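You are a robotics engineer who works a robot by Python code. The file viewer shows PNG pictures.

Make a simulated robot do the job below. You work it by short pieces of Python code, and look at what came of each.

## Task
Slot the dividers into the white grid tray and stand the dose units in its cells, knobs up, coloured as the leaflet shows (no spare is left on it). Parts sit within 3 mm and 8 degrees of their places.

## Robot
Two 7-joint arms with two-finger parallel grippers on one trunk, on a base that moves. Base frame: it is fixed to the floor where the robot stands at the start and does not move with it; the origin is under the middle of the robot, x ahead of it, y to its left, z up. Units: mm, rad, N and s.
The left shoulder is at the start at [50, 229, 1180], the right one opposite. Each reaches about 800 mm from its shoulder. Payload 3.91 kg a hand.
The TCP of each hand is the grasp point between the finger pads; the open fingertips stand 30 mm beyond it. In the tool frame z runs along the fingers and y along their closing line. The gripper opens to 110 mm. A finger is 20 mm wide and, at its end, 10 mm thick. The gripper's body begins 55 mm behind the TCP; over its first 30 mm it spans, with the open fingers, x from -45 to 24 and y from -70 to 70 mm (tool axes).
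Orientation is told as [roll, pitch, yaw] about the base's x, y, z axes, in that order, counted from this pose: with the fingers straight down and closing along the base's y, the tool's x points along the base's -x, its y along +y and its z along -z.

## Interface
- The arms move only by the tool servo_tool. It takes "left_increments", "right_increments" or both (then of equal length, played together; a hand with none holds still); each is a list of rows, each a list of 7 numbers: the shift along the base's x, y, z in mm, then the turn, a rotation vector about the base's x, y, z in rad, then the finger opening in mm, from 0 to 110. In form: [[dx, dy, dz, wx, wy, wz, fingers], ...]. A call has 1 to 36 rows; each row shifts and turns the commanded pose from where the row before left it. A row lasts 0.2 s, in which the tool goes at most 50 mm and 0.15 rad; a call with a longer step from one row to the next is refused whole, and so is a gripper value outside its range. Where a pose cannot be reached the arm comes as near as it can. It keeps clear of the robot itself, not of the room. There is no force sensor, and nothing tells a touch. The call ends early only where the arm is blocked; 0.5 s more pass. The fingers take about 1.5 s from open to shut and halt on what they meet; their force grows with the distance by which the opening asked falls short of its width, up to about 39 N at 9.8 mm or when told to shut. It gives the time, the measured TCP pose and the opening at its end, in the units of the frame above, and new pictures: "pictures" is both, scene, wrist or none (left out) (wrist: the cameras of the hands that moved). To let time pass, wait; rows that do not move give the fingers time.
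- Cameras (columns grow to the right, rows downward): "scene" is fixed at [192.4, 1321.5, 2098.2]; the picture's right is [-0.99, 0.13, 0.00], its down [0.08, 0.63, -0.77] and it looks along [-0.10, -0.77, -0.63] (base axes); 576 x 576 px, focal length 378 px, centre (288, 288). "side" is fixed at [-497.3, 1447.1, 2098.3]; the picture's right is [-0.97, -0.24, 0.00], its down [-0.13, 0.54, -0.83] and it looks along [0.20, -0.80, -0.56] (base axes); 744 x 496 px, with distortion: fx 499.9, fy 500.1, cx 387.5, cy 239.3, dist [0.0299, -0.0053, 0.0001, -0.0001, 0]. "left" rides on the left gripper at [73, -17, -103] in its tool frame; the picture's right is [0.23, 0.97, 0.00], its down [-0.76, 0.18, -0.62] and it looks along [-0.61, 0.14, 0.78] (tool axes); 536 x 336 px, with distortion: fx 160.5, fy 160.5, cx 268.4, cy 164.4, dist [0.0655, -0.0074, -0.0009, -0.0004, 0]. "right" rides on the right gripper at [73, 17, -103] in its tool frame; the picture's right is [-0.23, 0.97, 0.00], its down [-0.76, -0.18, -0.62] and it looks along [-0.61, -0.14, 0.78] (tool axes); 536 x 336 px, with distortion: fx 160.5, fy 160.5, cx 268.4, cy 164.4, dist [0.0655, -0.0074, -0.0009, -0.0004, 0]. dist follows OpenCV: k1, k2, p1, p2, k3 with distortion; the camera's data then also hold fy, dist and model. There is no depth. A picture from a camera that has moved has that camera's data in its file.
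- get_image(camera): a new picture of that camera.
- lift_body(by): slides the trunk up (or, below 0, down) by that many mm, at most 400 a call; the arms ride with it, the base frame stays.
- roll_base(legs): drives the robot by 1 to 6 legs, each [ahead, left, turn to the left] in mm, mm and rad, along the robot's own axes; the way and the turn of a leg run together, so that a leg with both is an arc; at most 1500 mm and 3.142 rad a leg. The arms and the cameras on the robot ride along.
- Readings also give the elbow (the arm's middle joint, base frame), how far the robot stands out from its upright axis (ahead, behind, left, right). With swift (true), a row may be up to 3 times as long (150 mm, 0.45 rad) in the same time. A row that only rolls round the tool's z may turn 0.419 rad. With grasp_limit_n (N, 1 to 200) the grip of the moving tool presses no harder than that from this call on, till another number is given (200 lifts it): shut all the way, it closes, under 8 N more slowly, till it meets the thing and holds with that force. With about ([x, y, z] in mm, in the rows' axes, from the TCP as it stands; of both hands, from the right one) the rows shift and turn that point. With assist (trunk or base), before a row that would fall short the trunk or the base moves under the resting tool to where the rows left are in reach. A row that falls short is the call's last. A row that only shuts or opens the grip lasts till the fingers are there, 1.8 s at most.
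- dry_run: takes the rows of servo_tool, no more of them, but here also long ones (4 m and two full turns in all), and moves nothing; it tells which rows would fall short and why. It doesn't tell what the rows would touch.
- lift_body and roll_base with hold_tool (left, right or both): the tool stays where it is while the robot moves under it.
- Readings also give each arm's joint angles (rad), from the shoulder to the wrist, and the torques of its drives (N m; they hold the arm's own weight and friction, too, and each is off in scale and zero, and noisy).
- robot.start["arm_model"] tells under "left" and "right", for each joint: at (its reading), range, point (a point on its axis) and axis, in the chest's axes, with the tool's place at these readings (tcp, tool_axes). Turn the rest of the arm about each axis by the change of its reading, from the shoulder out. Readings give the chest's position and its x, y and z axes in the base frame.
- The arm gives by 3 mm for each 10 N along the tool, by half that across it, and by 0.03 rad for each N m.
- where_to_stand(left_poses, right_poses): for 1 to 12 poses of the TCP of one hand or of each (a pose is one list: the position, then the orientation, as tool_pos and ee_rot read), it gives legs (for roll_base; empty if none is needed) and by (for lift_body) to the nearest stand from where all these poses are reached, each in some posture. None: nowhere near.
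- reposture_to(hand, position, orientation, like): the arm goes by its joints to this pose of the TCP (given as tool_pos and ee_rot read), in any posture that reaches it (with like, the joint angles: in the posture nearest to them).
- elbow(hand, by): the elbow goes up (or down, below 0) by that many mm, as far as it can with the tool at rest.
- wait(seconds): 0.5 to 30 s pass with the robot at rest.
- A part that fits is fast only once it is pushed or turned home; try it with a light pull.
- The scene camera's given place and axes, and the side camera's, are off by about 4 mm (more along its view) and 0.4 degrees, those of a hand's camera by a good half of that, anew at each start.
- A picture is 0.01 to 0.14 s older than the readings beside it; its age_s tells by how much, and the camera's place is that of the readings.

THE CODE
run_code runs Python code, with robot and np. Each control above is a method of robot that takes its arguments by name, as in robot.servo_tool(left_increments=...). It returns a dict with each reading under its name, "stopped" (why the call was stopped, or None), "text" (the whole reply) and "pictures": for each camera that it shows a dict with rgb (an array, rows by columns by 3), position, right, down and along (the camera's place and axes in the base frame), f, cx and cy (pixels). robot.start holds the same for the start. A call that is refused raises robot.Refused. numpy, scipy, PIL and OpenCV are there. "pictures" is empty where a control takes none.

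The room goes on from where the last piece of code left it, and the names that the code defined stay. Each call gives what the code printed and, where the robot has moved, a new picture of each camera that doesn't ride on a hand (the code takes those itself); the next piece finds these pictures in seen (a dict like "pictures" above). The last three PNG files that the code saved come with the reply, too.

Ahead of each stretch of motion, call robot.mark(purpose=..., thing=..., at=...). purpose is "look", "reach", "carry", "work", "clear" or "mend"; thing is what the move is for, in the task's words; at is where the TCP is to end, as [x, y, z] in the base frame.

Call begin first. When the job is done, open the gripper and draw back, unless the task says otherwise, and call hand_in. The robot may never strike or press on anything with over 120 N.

Request:
begin()

```text
The code runs in /workdir/runs/start0.
time_s: 0.0
left_tool_pos: [381.0, 171.4, 1190.8]
left_ee_rot: [0.0, 0.0, 0.001]
left_grip_width: 110.1
left_joint angles: [1.857, 0.744, -1.243, 1.887, -1.178, 1.983, -1.88]
left_joint torques: [11.27, -0.3, 5.22, -1.62, 0.0, -0.03, 0.03]
left_elbow: [277.0, 423.8, 1252.3]
right_tool_pos: [395.3, -129.6, 1162.1]
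right_ee_rot: [0.0, -0.001, -0.001]
right_grip_width: 110.2
right_joint angles: [1.689, 0.592, -1.145, 1.85, -1.319, 2.011, -1.805]
right_joint torques: [12.63, 0.35, 5.08, -1.58, -0.07, -0.03, -0.05]
right_elbow: [314.6, -386.7, 1220.3]
trunk travel left (down, up): [-400.0, 103.0]
robot x, y, heading: [-1.4, 2.6, 0.0]
stands out: [441.0, 295.0, 492.0, 455.0]
chest position: [-0.4, 0.7, 1179.3]
chest axes: [[1.0, 0.0, 0.0], [0.0, 1.0, 0.0], [0.0, 0.0, 1.0]]
at 0 s; pictures: scene, side
```

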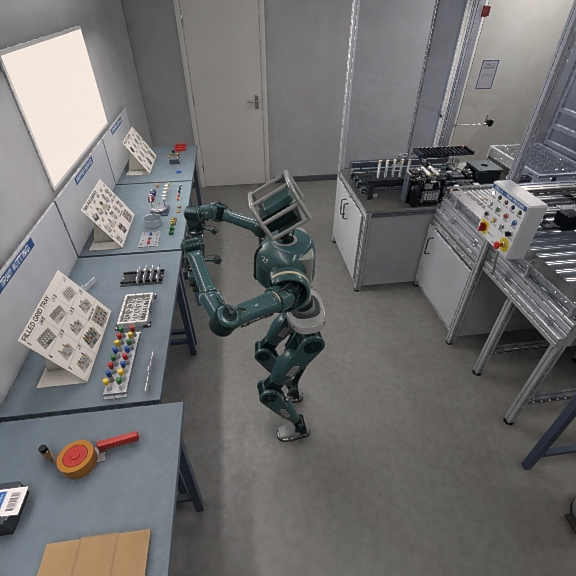

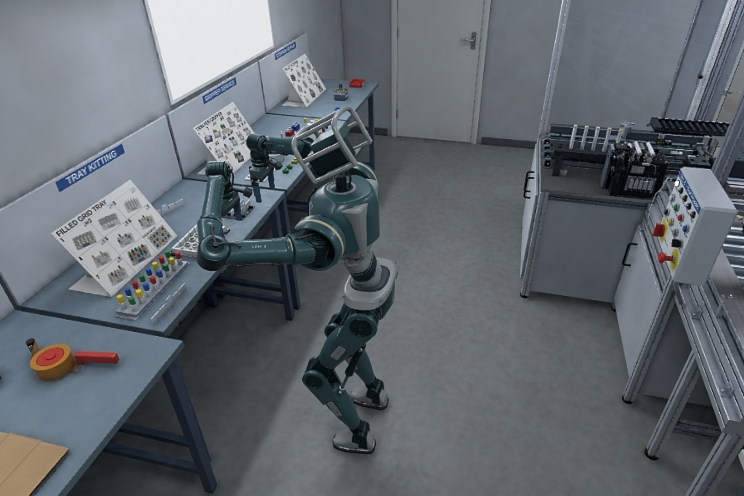

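```python
import numpy as np, cv2
from PIL import Image
print(robot.start.keys())
print(robot.start['arm_model'])
P=robot.start['pictures']
for k,v in P.items():
    print(k,{a:(b if a!='rgb' else b.shape) for a,b in v.items()})
def crop(p,box,s,name):
    im=Image.fromarray(p['rgb']).crop(box)
    im=im.resize((int(im.width*s),int(im.height*s)),Image.LANCZOS); im.save(name)
crop(P['scene'],(0,240,200,420),6,'a.png')
crop(P['side'],(40,160,260,340),6,'b.png')
```

```text
dict_keys(['stopped', 'text', 'time_s', 'left_tool_pos', 'left_ee_rot', 'left_grip_width', 'left_joint angles', 'left_joint torques', 'left_elbow', 'right_tool_pos', 'right_ee_rot', 'right_grip_width', 'right_joint angles', 'right_joint torques', 'right_elbow', 'trunk travel left (down, up)', 'robot x, y, heading', 'stands out', 'chest position', 'chest axes', 'pictures', 'arm_model'])
{'left': {'at': [1.8572, 0.74403, -1.2432, 1.8867, -1.1788, 1.98269, -1.87902], 'range': [[-1.15192, 2.96706], [-0.40143, 2.56563], [-2.56563, 2.56563], [0.03491, 2.51327], [-2.86234, 2.86234], [-2.00713, 2.00713], [-3.00197, 3.00197]], 'point': [[50.0, 164.6, 0.0], [50.0, 229.0, 0.0], [115.6, 292.0, 19.3], [279.3, 425.0, 74.3], [322.7, 349.8, 119.7], [379.7, 171.8, 201.6], [379.7, 171.8, 146.6]], 'axis': [[0.0, -1.0, 0.0], [-0.2826, 0.0, 0.9592], [-0.7058, -0.6772, -0.2079], [0.4766, -0.2367, -0.8467], [-0.279, 0.8725, -0.401], [0.9525, 0.3045, -0.0003], [0.0, 0.0007, 1.0]], 'slides': [False, False, False, False, False, False, False], 'tcp': [379.6, 171.7, 11.6], 'tool_axes': [[-1.0, -0.0011, 0.0], [-0.0011, 1.0, -0.0007], [0.0, -0.0007, -1.0]]}, 'right': {'at': [1.68948, 0.59219, -1.14441, 1.85075, -1.31964, 2.00992, -1.80484], 'range': [[-1.15192, 2.96706], [-0.40143, 2.56563], [-2.56563, 2.56563], [0.03491, 2.51327],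 [-2.86234, 2.86234], [-2.00713, 2.00713], [-3.00197, 3.00197]], 'point': [[50.0, -164.6, 0.0], [50.0, -229.0, 0.0], [126.6, -280.9, 9.1], [314.5, -386.9, 39.9], [353.1, -309.0, 85.2], [395.9, -129.4, 172.0], [395.9, -129.4, 117.0]], 'axis': [[0.0, -1.0, 0.0], [0.1184, 0.0, -0.993], [0.8239, -0.5581, 0.0982], [-0.337, -0.3432, 0.8767], [0.2102, 0.8803, 0.4254], [-0.9727, 0.2321, 0.0004], [-0.0003, 0.0003, -1.0]], 'slides': [False, False, False, False, False, False, False], 'tcp': [395.9, -129.3, -18.0], 'tool_axes': [[-1.0, 0.0001, 0.0003], [0.0001, 1.0, 0.0003], [-0.0003, 0.0003, -1.0]]}}
scene {'position': array([ 192.4, 1321.5, 2098.2]), 'right': array([-0.9919,  0.1269,  0.    ]), 'down': array([ 0.0804,  0.6282, -0.7739]), 'along': array([-0.0982, -0.7676, -0.6333]), 'f': 378.5, 'cx': 288.0, 'cy': 288.0, 'age_s': 0.087, 'rgb': (576, 576, 3)}
right {'position': array([ 322.3, -113.8, 1264.3]), 'right': array([ 2.281e-01,  9.736e-01, -1.000e-04]), 'down': array([ 0.7623, -0.1785,  0.6221]), 'along': array([ 0.6056, -0.142 , -0.7829]), 'f': 160.5, 'cx': 268.4, 'cy': 164.4, 'fy': 160.5, 'dist': array([ 0.0655, -0.0074, -0.0009, -0.0004,  0.    ]), 'model': 'radial', 'age_s': 0.031, 'rgb': (336, 536, 3)}
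left {'position': array([ 307.5,  154.6, 1295.8]), 'right': array([-0.2292,  0.9734, -0.0018]), 'down': array([0.7609, 0.1803, 0.6232]), 'along': array([ 0.607 ,  0.1415, -0.782 ]), 'f': 160.5, 'cx': 268.4, 'cy': 164.4, 'fy': 160.5, 'dist': array([ 0.0655, -0.0074, -0.0009, -0.0004,  0.    ]), 'model': 'radial', 'age_s': 0.027, 'rgb': (336, 536, 3)}
side {'position': array([-497.3, 1447.1, 2098.3]), 'right': array([-0.9706, -0.2408,  0.    ]), 'down': array([-0.1349,  0.5438, -0.8283]), 'along': array([ 0.1994, -0.8039, -0.5603]), 'f': 499.9, 'cx': 387.5, 'cy': 239.3, 'fy': 500.1, 'dist': array([ 0.0299, -0.0053,  0.0001, -0.0001,  0.    ]), 'model': 'radial', 'age_s': 0.064, 'rgb': (496, 744, 3)}
at 0 s; pictures: a.png, b.png
```

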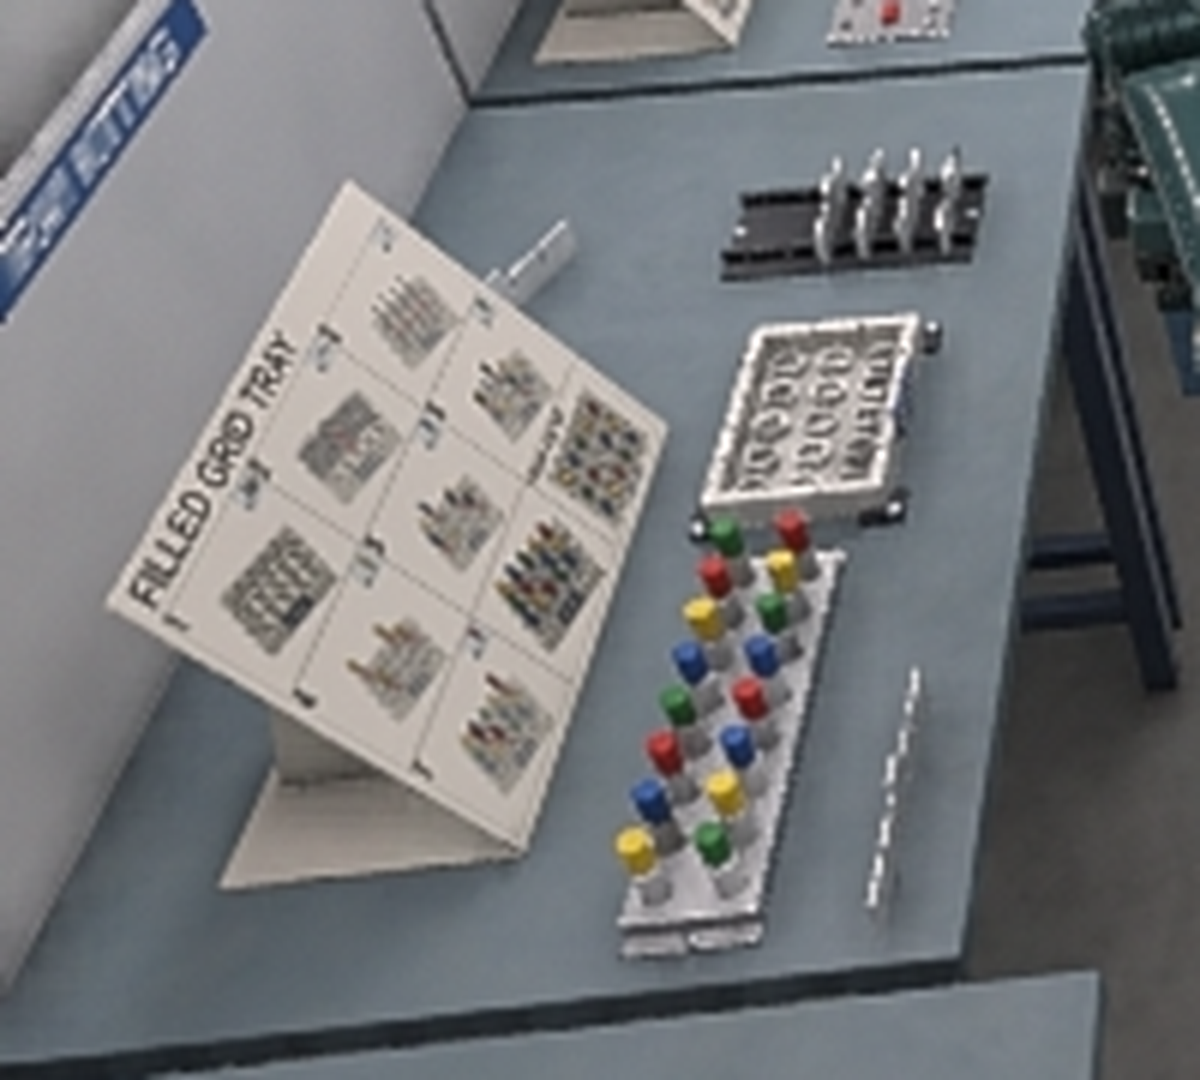

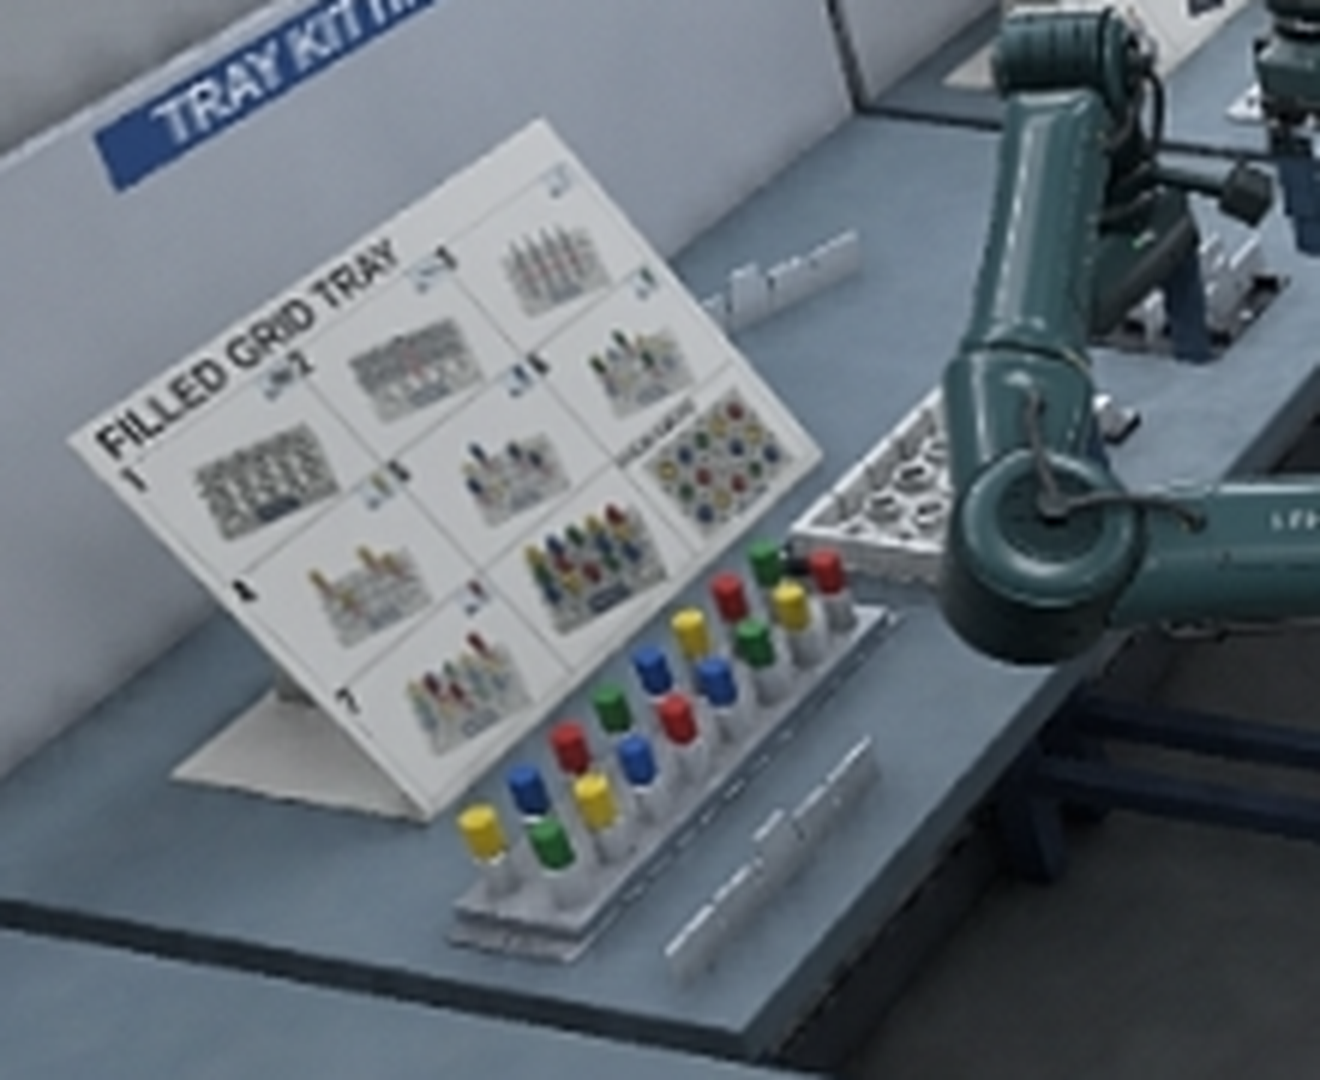

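```python
L=robot.get_image(camera='left')['pictures']['left']; R=robot.get_image(camera='right')['pictures']['right']
crop(L,(0,0,536,336),3,'a.png'); crop(R,(0,0,536,336),3,'b.png')
```

```text
at 0 s; pictures: a.png, b.png
```

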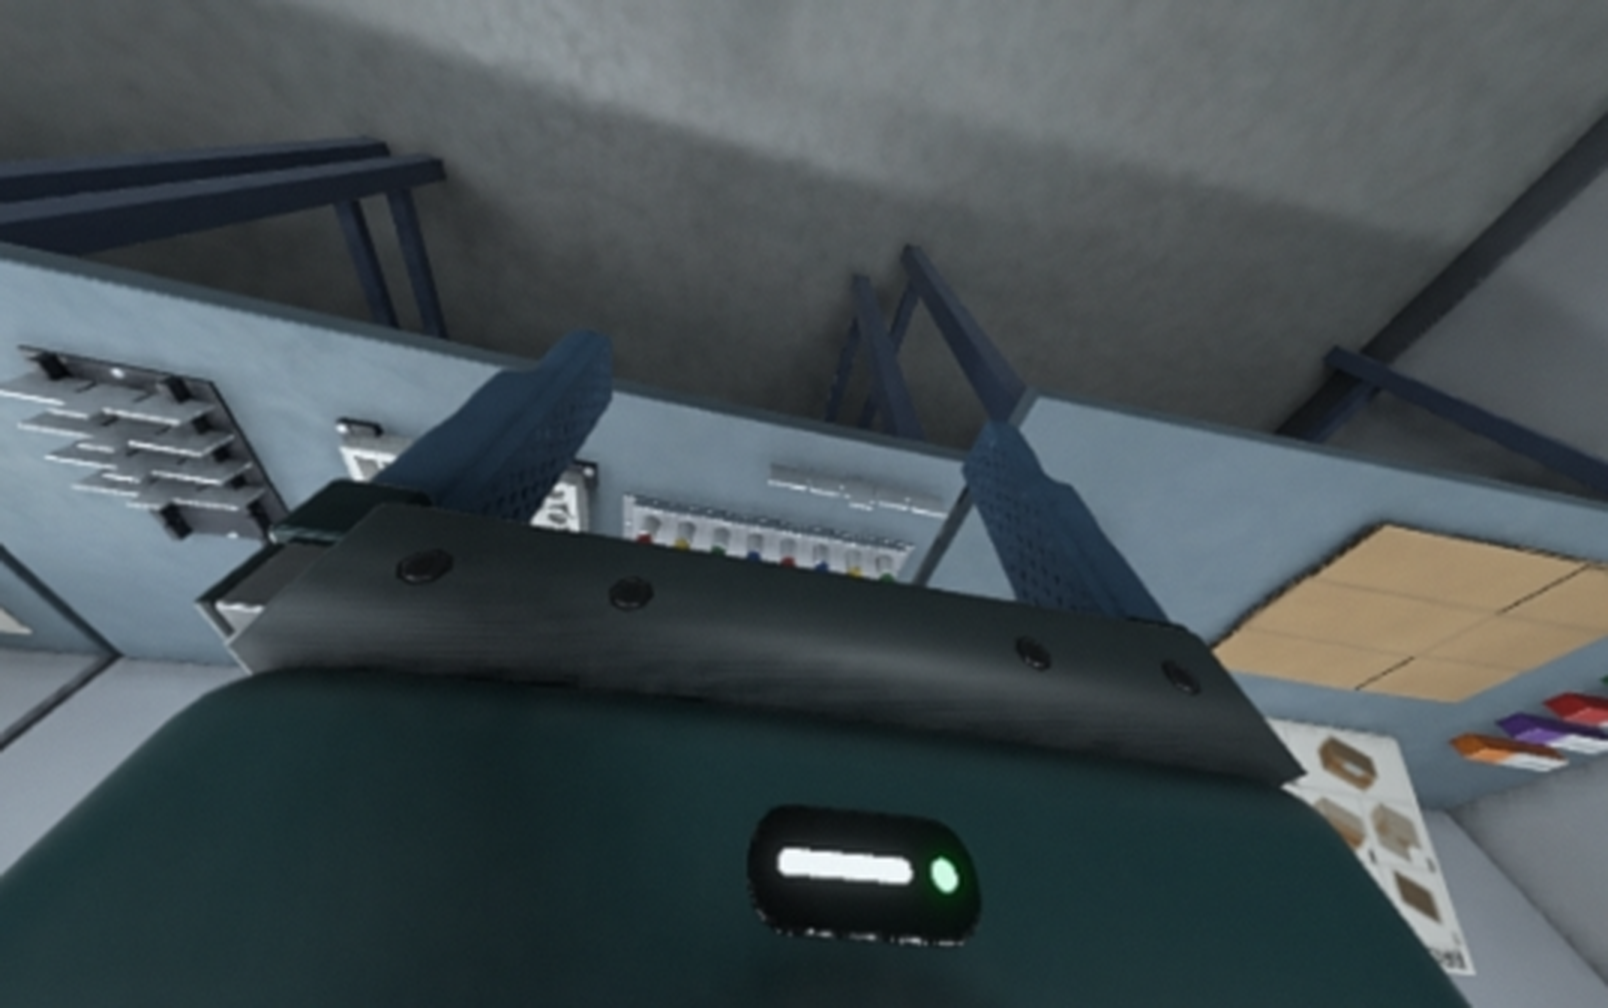

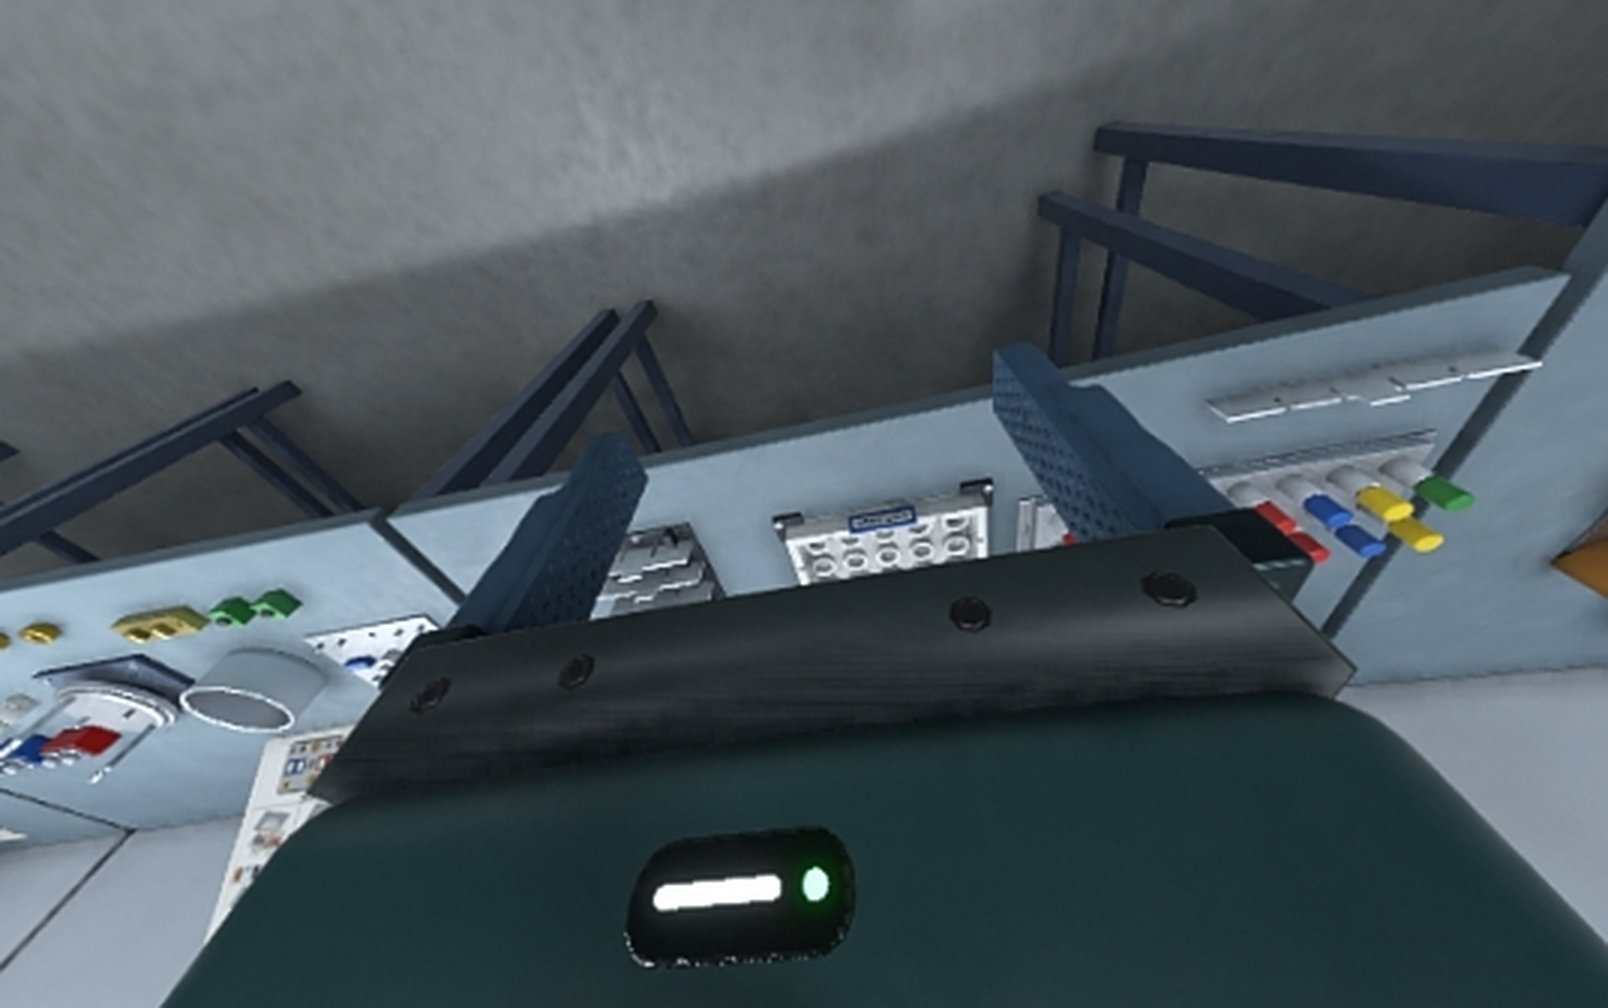

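```python
from scipy.spatial.transform import Rotation as Rot
from scipy.optimize import least_squares
np.set_printoptions(precision=2,suppress=True,linewidth=160)
def camK(p): return np.array([[p['f'],0,p['cx']],[0,p.get('fy',p['f']),p['cy']],[0,0,1.]])
def camD(p): return np.array(p.get('dist',np.zeros(5)),float)
def camR(p):
    M=np.array([p['right'],p['down'],p['along']],float); u,s,vt=np.linalg.svd(M); return u@vt
def proj(p,X):
    X=np.atleast_2d(np.array(X,float)); c=(X-p['position'])@camR(p).T
    x=c[:,0]/c[:,2]; y=c[:,1]/c[:,2]; k1,k2,p1,p2,k3=camD(p); r2=x*x+y*y
    d=1+k1*r2+k2*r2**2+k3*r2**3
    xd=x*d+2*p1*x*y+p2*(r2+2*x*x); yd=y*d+p1*(r2+2*y*y)+2*p2*x*y
    K=camK(p); return np.c_[K[0,0]*xd+K[0,2],K[1,1]*yd+K[1,2]]
def ray(p,uv):
    uv=np.array(uv,float).reshape(-1,1,2)
    n=cv2.undistortPointsIter(uv,camK(p),camD(p),None,None,(3,100,1e-9)).reshape(-1,2)
    d=np.c_[n,np.ones(len(n))]@camR(p); return d/np.linalg.norm(d,axis=1)[:,None]
def onz(p,uv,z):
    d=ray(p,uv); t=(z-p['position'][2])/d[:,2]; return p['position']+d*t[:,None]
def tri(obs):
    A=np.zeros((3,3));b=np.zeros(3)
    for p,uv in obs:
        d=ray(p,uv)[0]; M=np.eye(3)-np.outer(d,d); A+=M; b+=M@p['position']
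    X=np.linalg.solve(A,b); return X,[ (proj(p,X)[0]-uv).round(1) for p,uv in obs]
S0=P['scene'];D0=P['side']
sc=lambda x,y:(x/6+0,y/6+240)
sd=lambda x,y:(x/6+40,y/6+160)
h3=lambda x,y:(x/3,y/3)
print('table corner',tri([(S0,sc(963,957)),(D0,sd(745,1030)),(R,h3(1568,276)),(L,h3(970,462))]))
print('table corner2',tri([(S0,sc(1088,66)),(R,h3(385,520))]))
print('green knob',tri([(S0,sc(712,836)),(D0,sd(549,830)),(R,h3(1462,497))]))
print('yellow knob',tri([(S0,sc(634,842)),(D0,sd(480,820)),(R,h3(1430,540))]))
print('red knob',tri([(S0,sc(790,520)),(D0,sd(824,560))]))
print('tray corner',tri([(S0,sc(703,497)),(D0,sd(795,528))]))
print('leaflet',tri([(S0,sc(108,605)),(D0,sd(68,440))]),tri([(S0,sc(348,181)),(D0,sd(541,119))]),tri([(S0,sc(667,428)),(D0,sd(821,456))]),tri([(S0,sc(526,850)),(D0,sd(428,818))]))
print('long1',tri([(S0,sc(916,670)),(D0,sd(868,738)),(R,h3(1228,418))]),tri([(S0,sc(872,900)),(D0,sd(668,953)),(R,h3(1540,366))]))
print('long2',tri([(S0,sc(565,222)),(D0,sd(855,232))]))
```

```text
table corner (array([567.15, 407.14, 850.78]), [array([ 0.6, -2. ]), array([-2.2,  1.1]), array([-3.1, -0.9]), array([1. , 0.1])])
table corner2 (array([ 601.19, -707.03,  796.97]), [array([-0.5, -0.9]), array([ 1.1, -1.5])])
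green knob (array([710.99, 353.29, 927.02]), [array([ 1.1, -1.6]), array([-1.9,  1.2]), array([-0.8, -0.2])])
yellow knob (array([758.67, 352.78, 927.17]), [array([ 1.1, -1.5]), array([-2.2,  0.7]), array([-0.9, -1. ])])
red knob (array([727.57,  50.73, 907.61]), [array([ 0.1, -1.2]), array([-0.5,  1.2])])
tray corner (array([822.58, -38.75, 856.45]), [array([ 0.1, -1.2]), array([-0.5,  1.2])])
leaflet (array([1028.29,  278.58, 1102.25]), [array([ 0.3, -1.6]), array([-0.7,  1.4])]) (array([1035.03, -154.5 , 1097.47]), [array([ 0. , -1.3]), array([-0.4,  1.3])]) (array([ 880.43, -150.26,  835.43]), [array([ 0.1, -1.4]), array([-0.5,  1.4])]) (array([871.64, 283.43, 845.3 ]), [array([ 0.2, -1.2]), array([-0.7,  1.2])])
long1 (array([617.92, 189.53, 884.7 ]), [array([ 1.1, -1.5]), array([-1.9,  1.2]), array([-0.8, -0.1])]) (array([617.99, 388.86, 887.48]), [array([ 0.7, -0.8]), array([-1.8,  0.1]), array([-1. , -1.2])])
long2 (array([1027.26, -430.51,  851.77]), [array([ 0.1, -1.7]), array([-0.6,  1.8])])
at 0 s; pictures: none, as the robot has not moved
```

```python
def rect(p,pts,W,H):
    M=cv2.getPerspectiveTransform(np.float32([[0,0],[W,0],[W,H],[0,H]]),np.float32(pts)-0.5)
    return cv2.warpPerspective(p['rgb'],M,(W,H),flags=cv2.INTER_LANCZOS4|cv2.WARP_INVERSE_MAP)
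a=rect(D0,[sd(68,440),sd(541,119),sd(821,456),sd(428,818)],1300,900)
b=rect(S0,[sc(108,605),sc(348,181),sc(667,428),sc(526,850)],1300,900)
Image.fromarray(a).save('a.png');Image.fromarray(b).save('b.png')
def ortho(p,xr,yr,z,s):
    # up = +x, right = -y
    xs=np.arange(xr[1],xr[0],-1/s); ys=np.arange(yr[1],yr[0],-1/s)
    Y,X=np.meshgrid(ys,xs); pts=np.c_[X.ravel(),Y.ravel(),np.full(X.size,z)]
    uv=proj(p,pts).astype(np.float32)-0.5
    return cv2.remap(p['rgb'],uv[:,0].reshape(X.shape),uv[:,1].reshape(X.shape),cv2.INTER_CUBIC)
Image.fromarray(ortho(S0,(520,1200),(-750,450),845,1.3)).save('c.png')
```

```text
at 0 s; pictures: a.png, b.png, c.png
```

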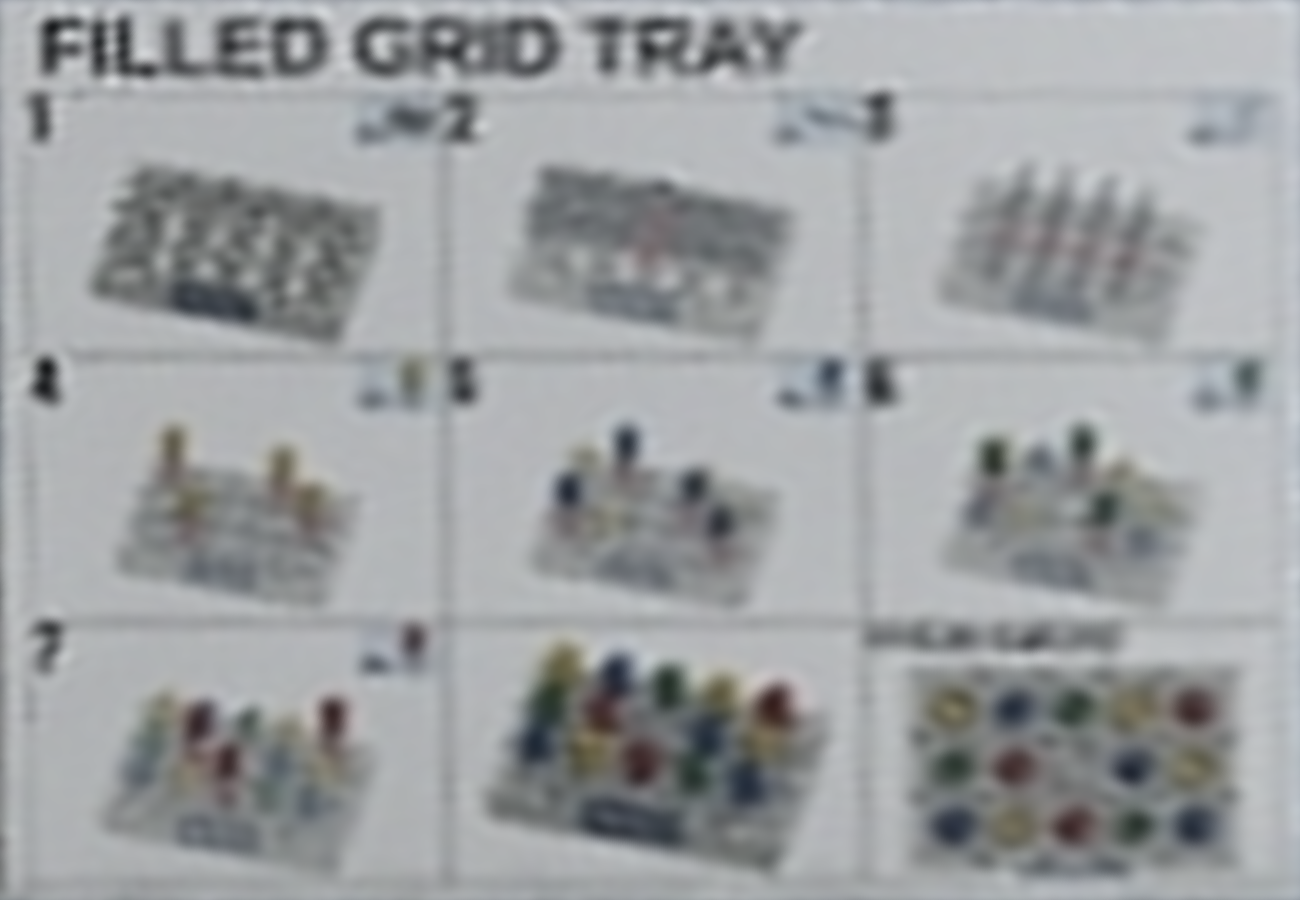

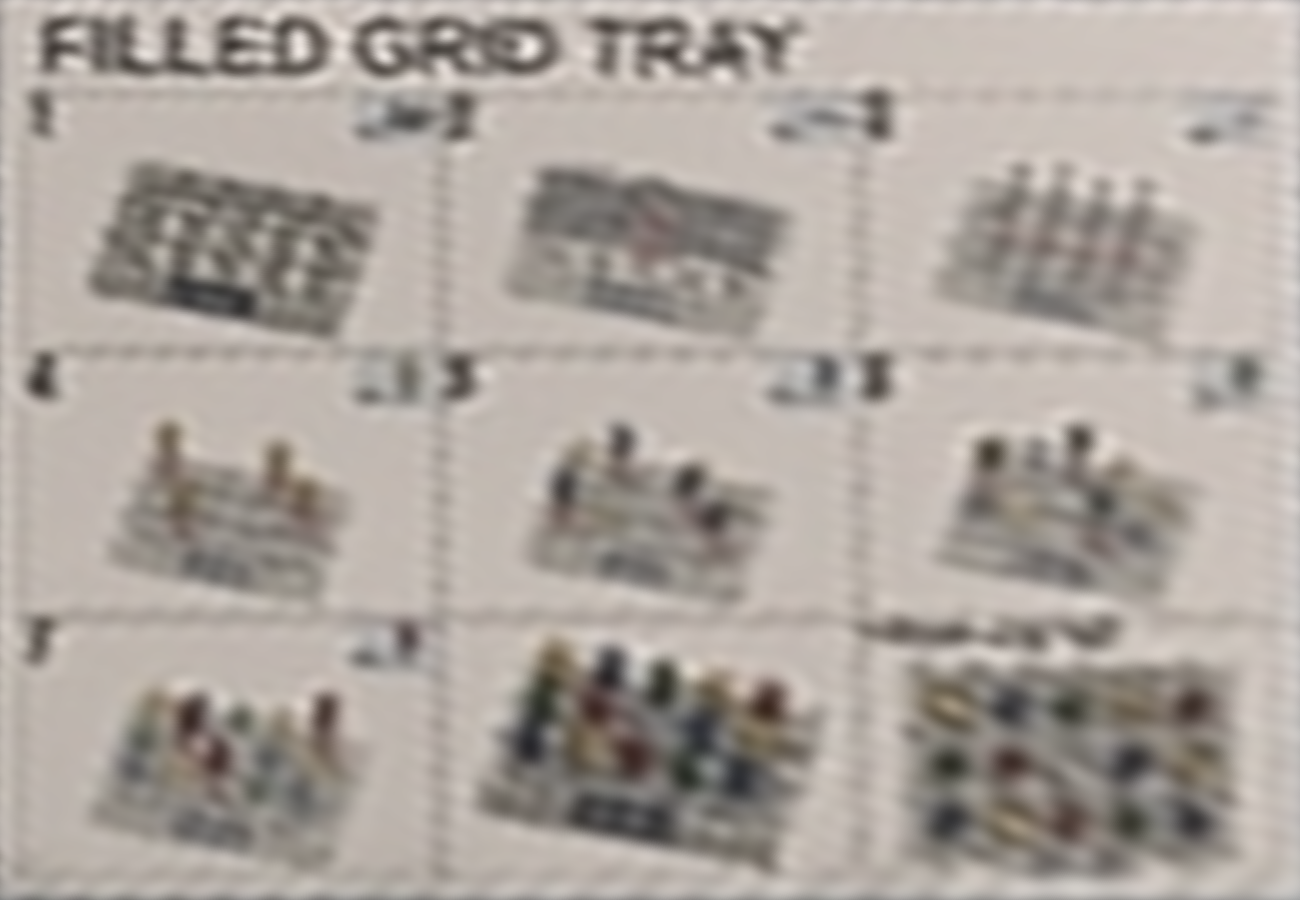

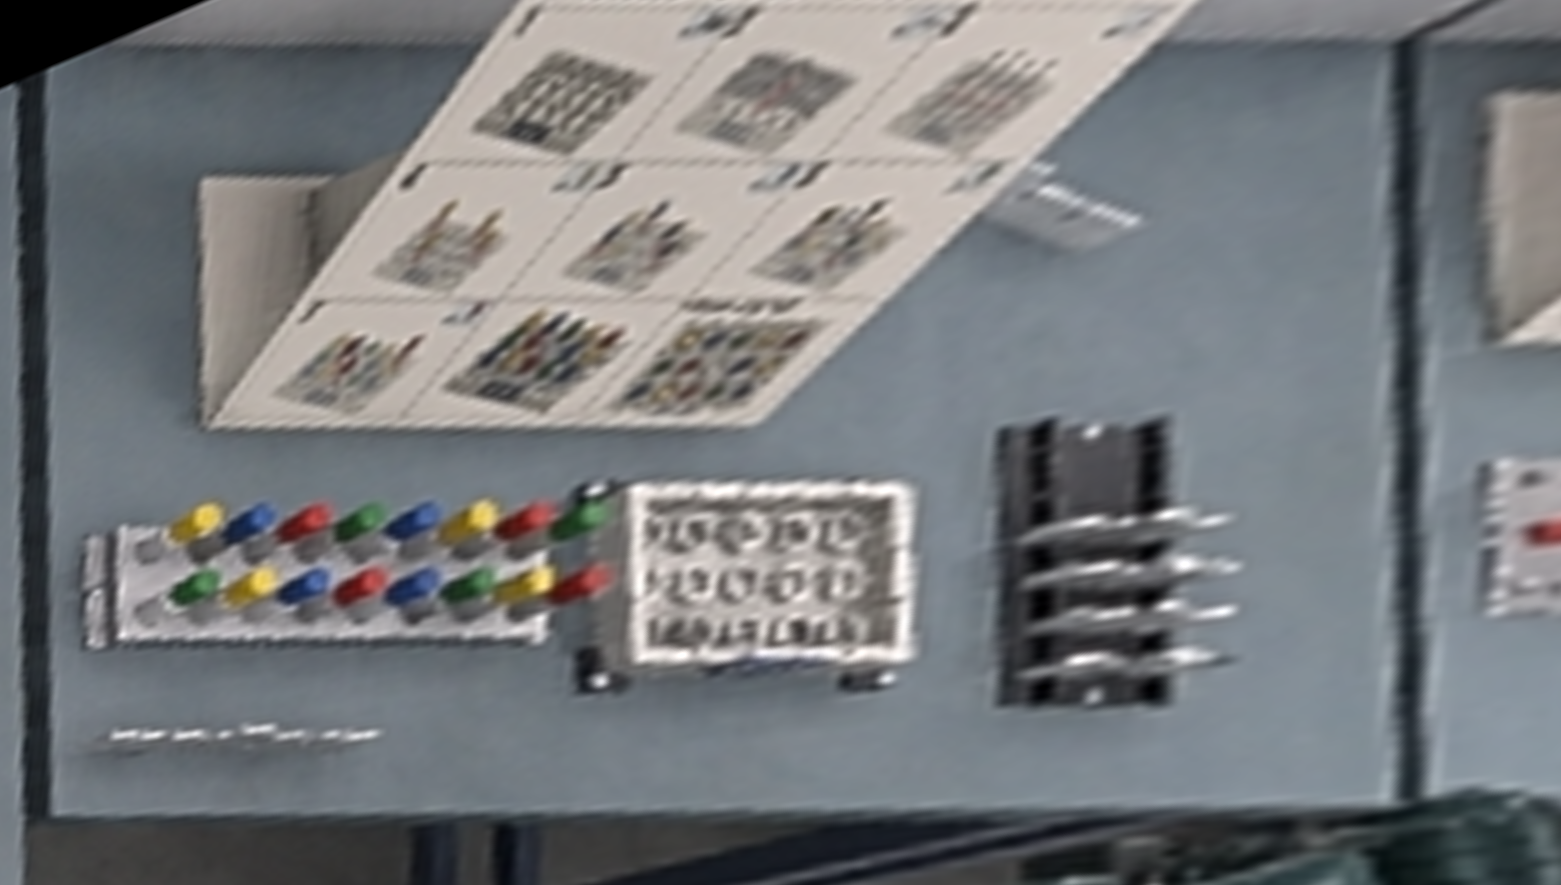

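```python
crop(S0,(150,160,350,460),4,'a.png')
crop(D0,(160,100,430,496),3,'b.png')
print('long2 top end',onz(S0,sc(565,222),885),onz(D0,sd(855,232),885), 'tab',onz(D0,sd(745,268),895))
print('long2 bottom end',onz(S0,sc(575,255),845),onz(D0,sd(858,270),845))
for yaw in (1.57-0.45,-1.57-0.45):
    print(yaw,robot.where_to_stand(right_poses=[[1050,-295,905,0,0,yaw]])['text'])
```

```text
long2 top end [[1001.62 -368.5   885.  ]] [[ 993.91 -396.63  885.  ]] tab [[1032.4  -308.96  895.  ]]
long2 bottom end [[1006.74 -373.14  845.  ]] [[1004.61 -401.51  845.  ]]
1.12 legs: [[375.0, -75.0, 0.0], [0.0, 0.0, 1.047]]
by: -200.0
-2.02 legs: [[375.0, -75.0, 0.0], [0.0, 0.0, 1.047]]
by: -200.0
at 0 s; pictures: scene, side, a.png, b.png
```

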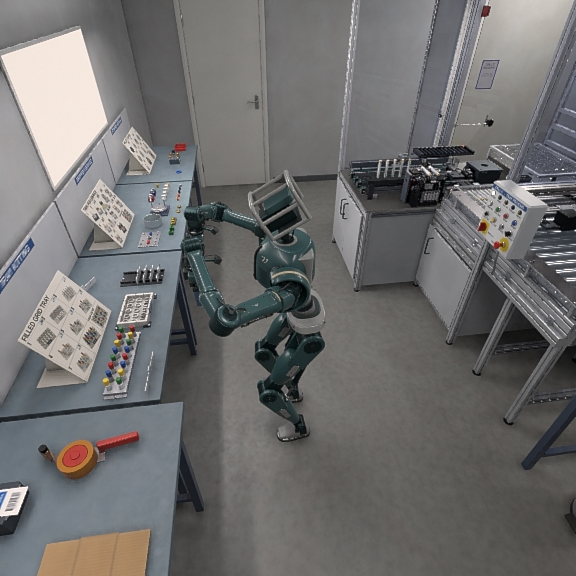

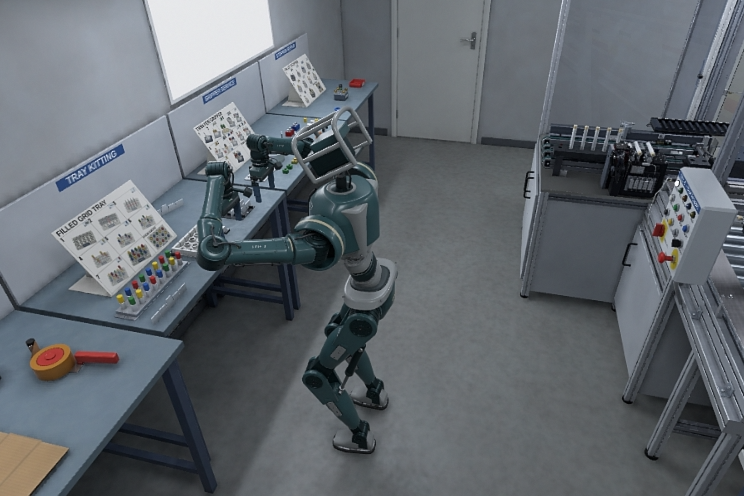

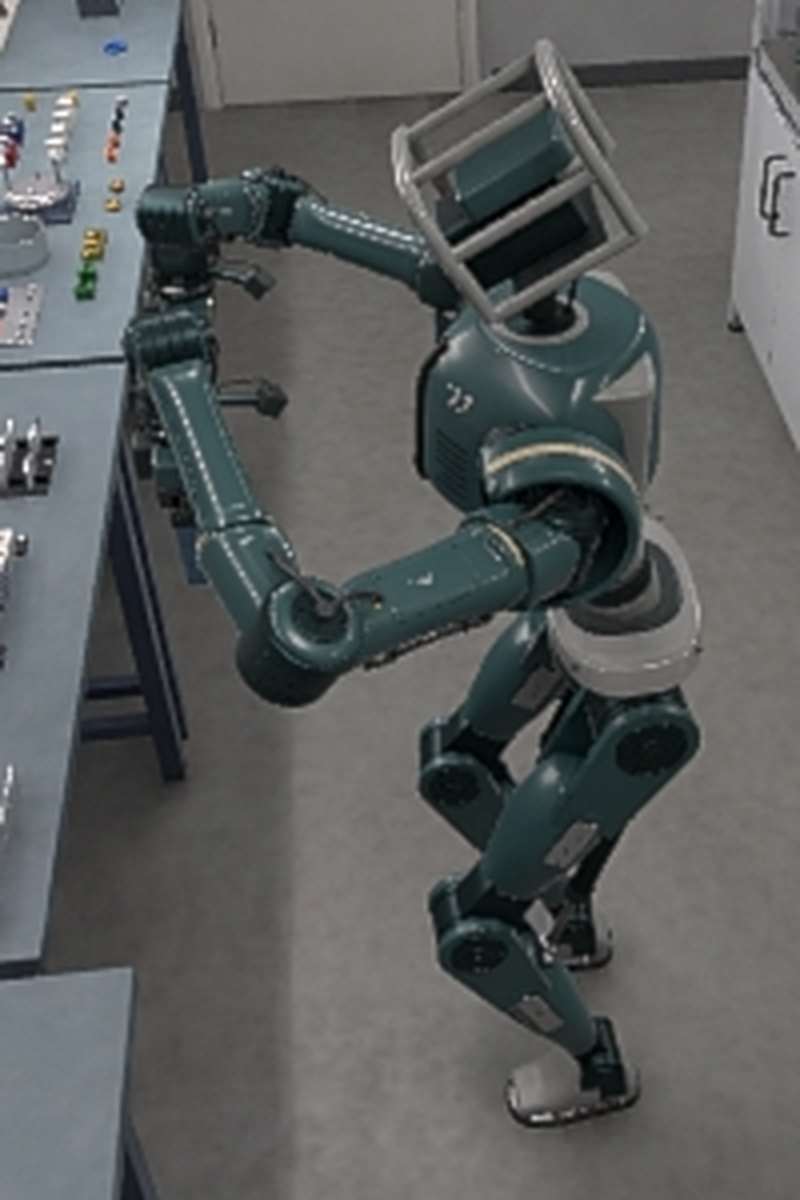

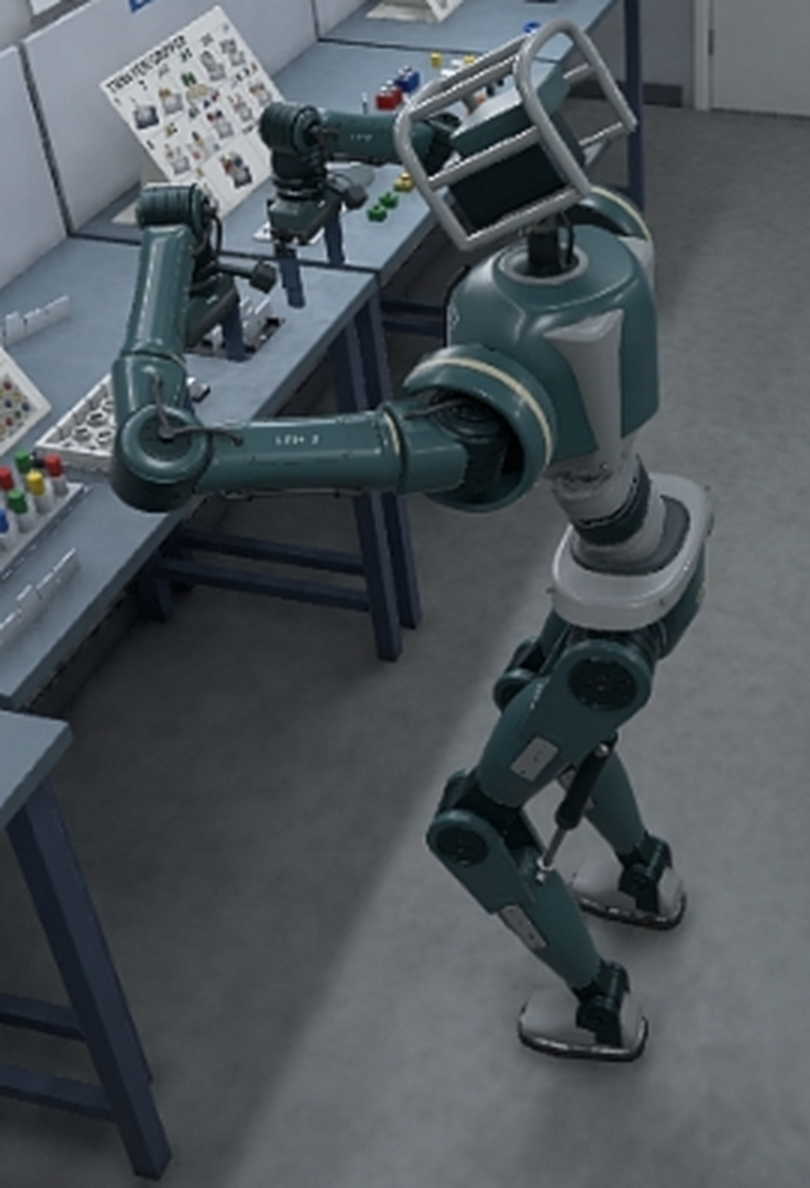

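```python
sc2=lambda x,y:(x/4+150,y/4+160); sd2=lambda x,y:(x/3+160,y/3+100)
print('knee',tri([(S0,sc2(480,952)),(D0,sd2(462,845))]))
print('hip',tri([(S0,sc2(650,747)),(D0,sd2(605,683))]))
print('leg foot',tri([(S0,sc2(174,779)),(D0,sd2(388,660))]))
def ony(p,uv,y):
    d=ray(p,uv); t=(y-p['position'][1])/d[:,1]; return p['position']+d*t[:,None]
print('pelvis front',ony(S0,sc2(550,625),60),'chest front',ony(S0,sc2(417,440),30),'knee front',ony(S0,sc2(432,905),110))
print('table edge',onz(S0,[sc(963,957),sc(1088,66)],845),onz(D0,sd(745,1030),845))
AM=robot.start['arm_model']
def fk(h,q):
    m=AM[h]; Rm=np.eye(3); t=np.zeros(3); pts=[]
    for i in range(7):
        a=np.array(m['axis'][i]);a=a/np.linalg.norm(a); p=np.array(m['point'][i])
        pts.append(Rm@p+t)
        Ri=Rot.from_rotvec(a*(q[i]-m['at'][i])).as_matrix()
        t=Rm@(p-Ri@p)+t; Rm=Rm@Ri
    return Rm@np.array(m['tcp'])+t, Rm@np.array(m['tool_axes']).T, pts
R0=np.diag([-1.,1,-1])
def rpy2R(r): return Rot.from_euler('xyz',r).as_matrix()@R0
def R2rpy(M): return Rot.from_matrix(M@R0.T).as_euler('xyz')
def ik(h,pos,rpy,chest,q0=None,heading=0,w=0.5):
    m=AM[h]; rg=np.array(m['range']); q0=np.array(m['at'] if q0 is None else q0)
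    H=Rot.from_euler('z',heading).as_matrix()
    T=H.T@rpy2R(rpy); pp=H.T@(np.array(pos,float)-chest)
    def f(q):
        p,M,_=fk(h,q); return np.r_[p-pp,300*Rot.from_matrix(M@T.T).as_rotvec(),w*(q-q0)]
    r=least_squares(f,np.clip(q0,rg[:,0]+.051,rg[:,1]-.051),bounds=(rg[:,0]+.05,rg[:,1]-.05))
    return r.x,np.linalg.norm(r.fun[:6]),H@fk(h,r.x)[2][3]+chest
for ch in ([380,-80,1180],[400,-80,1100],[420,-80,1120]):
    ch=np.array(ch,float); print(ch)
    for h,pos,yaw in [('right',[1040,-300,905],1.12),('right',[1040,-300,905],-2.02),('right',[780,-140,890],1.57),('right',[780,-140,890],-1.57),('right',[700,-390,920],1.57),('right',[700,-390,920],-1.57),('right',[760,-80,890],0),('left',[618,290,905],1.57),('left',[618,290,905],-1.57),('left',[740,-140,890],-1.57),('left',[800,-220,920],0),('left',[758,353,920],0)]:
        print(h,pos,yaw,*ik(h,pos,[0,0,yaw],ch))
```

```text
knee (array([137.68, 167.82, 432.93]), [array([ 0.1, -1.1]), array([-0.5,  1.3])])
hip (array([-73.42, 147.62, 770.38]), [array([ 0.1, -1.2]), array([-0.5,  1.4])])
leg foot (array([ 654.26, -636.71,  -76.2 ]), [array([ 0.2, -1.4]), array([-0.6,  1.5])])
pelvis front [[ 33.34  60.   888.9 ]] chest front [[ 170.71   30.   1145.7 ]] knee front [[194.92 110.   453.88]]
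table edge [[ 570.13  411.64  845.  ]
 [ 582.23 -621.91  845.  ]] [[567.94 396.01 845.  ]]
[ 380.  -80. 1180.]
right [1040, -300, 905] 1.12 [ 1.87  0.35 -2.49  1.45 -1.57  0.73 -2.95] 150.53058315360013 [ 716.95 -403.35 1252.41]
right [1040, -300, 905] -2.02 [ 1.43  0.05 -1.48  0.13 -1.67  1.43 -1.04] 3.9639948637333036 [ 737.6  -304.55 1137.05]
right [780, -140, 890] 1.57 [ 1.99  0.15 -2.41  1.99 -1.57  0.73 -2.95] 44.717244458841435 [ 718.12 -340.65 1291.67]
right [780, -140, 890] -1.57 [ 1.1   0.45 -1.35  1.84 -1.98  1.69 -0.25] 0.002288131573366258 [ 688.58 -425.09 1052.95]
right [700, -390, 920] 1.57 [ 2.01  0.88 -2.52  2.46 -2.03  1.13 -2.95] 105.87381044987016 [ 623.43 -541.05 1252.27]
right [700, -390, 920] -1.57 [ 1.22  1.39 -1.46  2.28 -1.78  1.43 -0.67] 0.0026150086106860996 [ 500.89 -610.48 1156.12]
right [760, -80, 890] 0 [ 1.25  0.29 -1.54  1.79 -1.89  1.58 -1.65] 0.0010243776045171257 [ 717.52 -377.64 1084.56]
left [618, 290, 905] 1.57 [ 1.45  1.79 -1.84  2.43 -1.85  1.3  -0.89] 0.003260648470243053 [ 382.37  456.   1180.63]
left [618, 290, 905] -1.57 [ 1.77  1.03 -2.52  2.46 -2.23  1.24 -2.95] 138.5655137880083 [ 599.19  408.98 1197.43]
left [740, -140, 890] -1.57 [ 1.69  0.01 -2.    1.75 -1.57  1.13 -2.95] 18.839980626039036 [ 739.06  132.67 1207.08]
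left [800, -220, 920] 0 [ 1.44 -0.19 -1.65  1.19 -1.67  1.48 -1.75] 0.002066255358467947 [ 727.92   70.23 1140.54]
left [758, 353, 920] 0 [ 1.42  1.46 -1.63  1.88 -1.65  1.37 -2.72] 0.0018097434554276994 [ 481.97  455.15 1170.78]
[ 400.  -80. 1100.]
right [1040, -300, 905] 1.12 [ 1.94  0.48 -2.26  1.56 -1.57  1.01 -2.95] 152.62762716856537 [ 718.07 -437.41 1190.19]
right [1040, -300, 905] -2.02 [ 1.51  0.3  -1.41  0.66 -1.72  1.61 -0.77] 0.0031600228083672834 [ 751.26 -383.18 1085.05]
right [780, -140, 890] 1.57 [ 1.84  0.4  -1.93  2.1  -1.57  1.25 -2.95] 49.004285435108976 [ 734.64 -411.3  1170.7 ]
right [780, -140, 890] -1.57 [ 1.28  0.46 -1.32  1.97 -1.77  1.78 -0.12] 0.0023515366730691 [ 725.36 -429.89 1022.23]
right [700, -390, 920] 1.57 [ 1.35  0.95 -1.22  2.46 -1.5   1.96 -2.95] 138.61955026071556 [ 643.18 -549.41 1062.97]
right [700, -390, 920] -1.57 [ 1.41  1.47 -1.36  2.38 -1.55  1.62 -0.66] 0.0021998915892753185 [ 501.45 -615.3  1095.92]
right [760, -80, 890] 0 [ 1.37  0.29 -1.44  1.91 -1.73  1.7  -1.55] 0.0008428422441167628 [ 747.49 -378.19 1043.45]
left [618, 290, 905] 1.57 [ 1.42  1.89 -1.47  2.46 -1.54  1.52 -1.  ] 18.143500104785602 [ 372.11  449.41 1114.16]
left [618, 290, 905] -1.57 [ 1.35  1.03 -1.31  2.46 -1.46  1.96 -2.95] 187.42138473238498 [ 622.48  405.14 1066.  ]
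left [740, -140, 890] -1.57 [ 1.61  0.09 -1.67  1.83 -1.57  1.47 -2.95] 10.062280230768637 [ 760.36  157.28 1111.01]
left [800, -220, 920] 0 [ 1.59 -0.17 -1.56  1.31 -1.56  1.58 -1.66] 0.0016478493881053695 [ 752.09   76.74 1105.87]
left [758, 353, 920] 0 [ 1.56  1.55 -1.53  1.97 -1.56  1.6  -2.72] 0.0017422710733413969 [ 476.76  458.51 1100.61]
[ 420.  -80. 1120.]
right [1040, -300, 905] 1.12 [ 1.94  0.48 -2.31  1.6  -1.57  0.96 -2.95] 139.51112249891673 [ 737.69 -438.69 1209.51]
right [1040, -300, 905] -2.02 [ 1.45  0.4  -1.38  0.86 -1.75  1.61 -0.67] 0.0018003881663220744 [ 761.2  -412.29 1088.12]
right [780, -140, 890] 1.57 [ 1.88  0.37 -2.03  2.12 -1.57  1.15 -2.95] 34.655754436604276 [ 754.43 -404.63 1200.26]
right [780, -140, 890] -1.57 [ 1.2   0.47 -1.32  2.03 -1.83  1.78 -0.08] 0.002491183175115396 [ 737.94 -431.96 1022.16]
right [700, -390, 920] 1.57 [ 1.29  0.93 -1.25  2.46 -1.56  1.96 -2.95] 139.3441957502896 [ 663.31 -546.96 1070.08]
right [700, -390, 920] -1.57 [ 1.38  1.53 -1.42  2.45 -1.61  1.55 -0.64] 0.0024289752928056186 [ 503.87 -617.75 1116.54]
right [760, -80, 890] 0 [ 1.33  0.29 -1.47  1.97 -1.77  1.69 -1.49] 0.00100200393703372 [ 764.2  -379.07 1049.13]
left [618, 290, 905] 1.57 [ 1.33  1.95 -1.51  2.46 -1.59  1.42 -1.06] 29.536355703376277 [ 377.44  444.58 1144.11]
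left [618, 290, 905] -1.57 [ 1.93  0.92 -2.52  2.46 -1.95  1.26 -2.95] 175.02536882117977 [ 659.68  389.1  1173.76]
left [740, -140, 890] -1.57 [ 1.49  0.09 -1.63  1.86 -1.67  1.53 -2.94] 0.0015339054433982 [ 779.41  157.62 1093.47]
left [800, -220, 920] 0 [ 1.55 -0.16 -1.58  1.38 -1.59  1.56 -1.6 ] 0.001478623528060111 [ 772.69   79.36 1113.32]
left [758, 353, 920] 0 [ 1.54  1.61 -1.58  2.04 -1.59  1.54 -2.71] 0.0019203413997092725 [ 477.17  459.59 1119.69]
at 0 s; pictures: none, as the robot has not moved
```

```python
LOG=[]
def keep(r,tag):
    for k,p in r['pictures'].items():
        p=dict(p); p['cam']=k; p['tag']=tag
        if k in('left','right'):
            p['tcp']=np.array(r[k+'_tool_pos']); p['rpy']=np.array(r[k+'_ee_rot']); p['w']=r[k+'_grip_width']
        LOG.append(p)
    return r
def snap(cam,tag):
    r=robot.get_image(camera=cam); keep(r,tag); return LOG[-1]
robot.mark(purpose='reach',thing='near long divider',at=[618,290,900])
r=robot.roll_base(legs=[[335,-70,0]]); print(r['text'])
L1=snap('left','A');R1=snap('right','A')
crop(L1,(0,0,536,240),3,'a.png'); crop(R1,(0,0,536,240),3,'b.png')
for p in (L1,R1): print({k:v for k,v in p.items() if k!='rgb'})
```

```text
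time_s: 2.3
left_tool_pos: [707.3, 100.2, 1191.3]
left_ee_rot: [0.0, 0.0, 0.0]
left_grip_width: 110.1
left_joint angles: [1.857, 0.744, -1.243, 1.887, -1.178, 1.983, -1.88]
left_joint torques: [11.52, -0.17, 5.3, -1.31, -0.13, -0.03, 0.05]
left_elbow: [606.0, 352.7, 1254.1]
right_tool_pos: [724.0, -199.4, 1163.0]
right_ee_rot: [0.0, -0.001, -0.001]
right_grip_width: 110.2
right_joint angles: [1.689, 0.592, -1.145, 1.85, -1.319, 2.011, -1.805]
right_joint torques: [12.19, 0.53, 4.9, -1.27, -0.18, -0.09, -0.03]
right_elbow: [645.6, -456.9, 1222.4]
trunk travel left (down, up): [-400.0, 103.0]
robot x, y, heading: [329.2, -68.7, -0.004]
stands out: [440.0, 295.0, 492.0, 454.0]
chest position: [327.1, -70.1, 1180.3]
chest axes: [[1.0, 0.0, 0.0007], [0.0, 1.0, -0.0001], [-0.0007, 0.0001, 1.0]]
Traceback (most recent call last):
  File "code7", line 14, in <module>
    L1=snap('left','A');R1=snap('right','A')
  File "code7", line 11, in snap
    r=robot.get_image(camera=cam); keep(r,tag); return LOG[-1]
                                   ~~~~^^^^^^^
  File "code7", line 7, in keep
    p['tcp']=np.array(r[k+'_tool_pos']); p['rpy']=np.array(r[k+'_ee_rot']); p['w']=r[k+'_grip_width']
                      ~^^^^^^^^^^^^^^^
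KeyError: 'left_tool_pos'
at 2 s; pictures: scene, side
```

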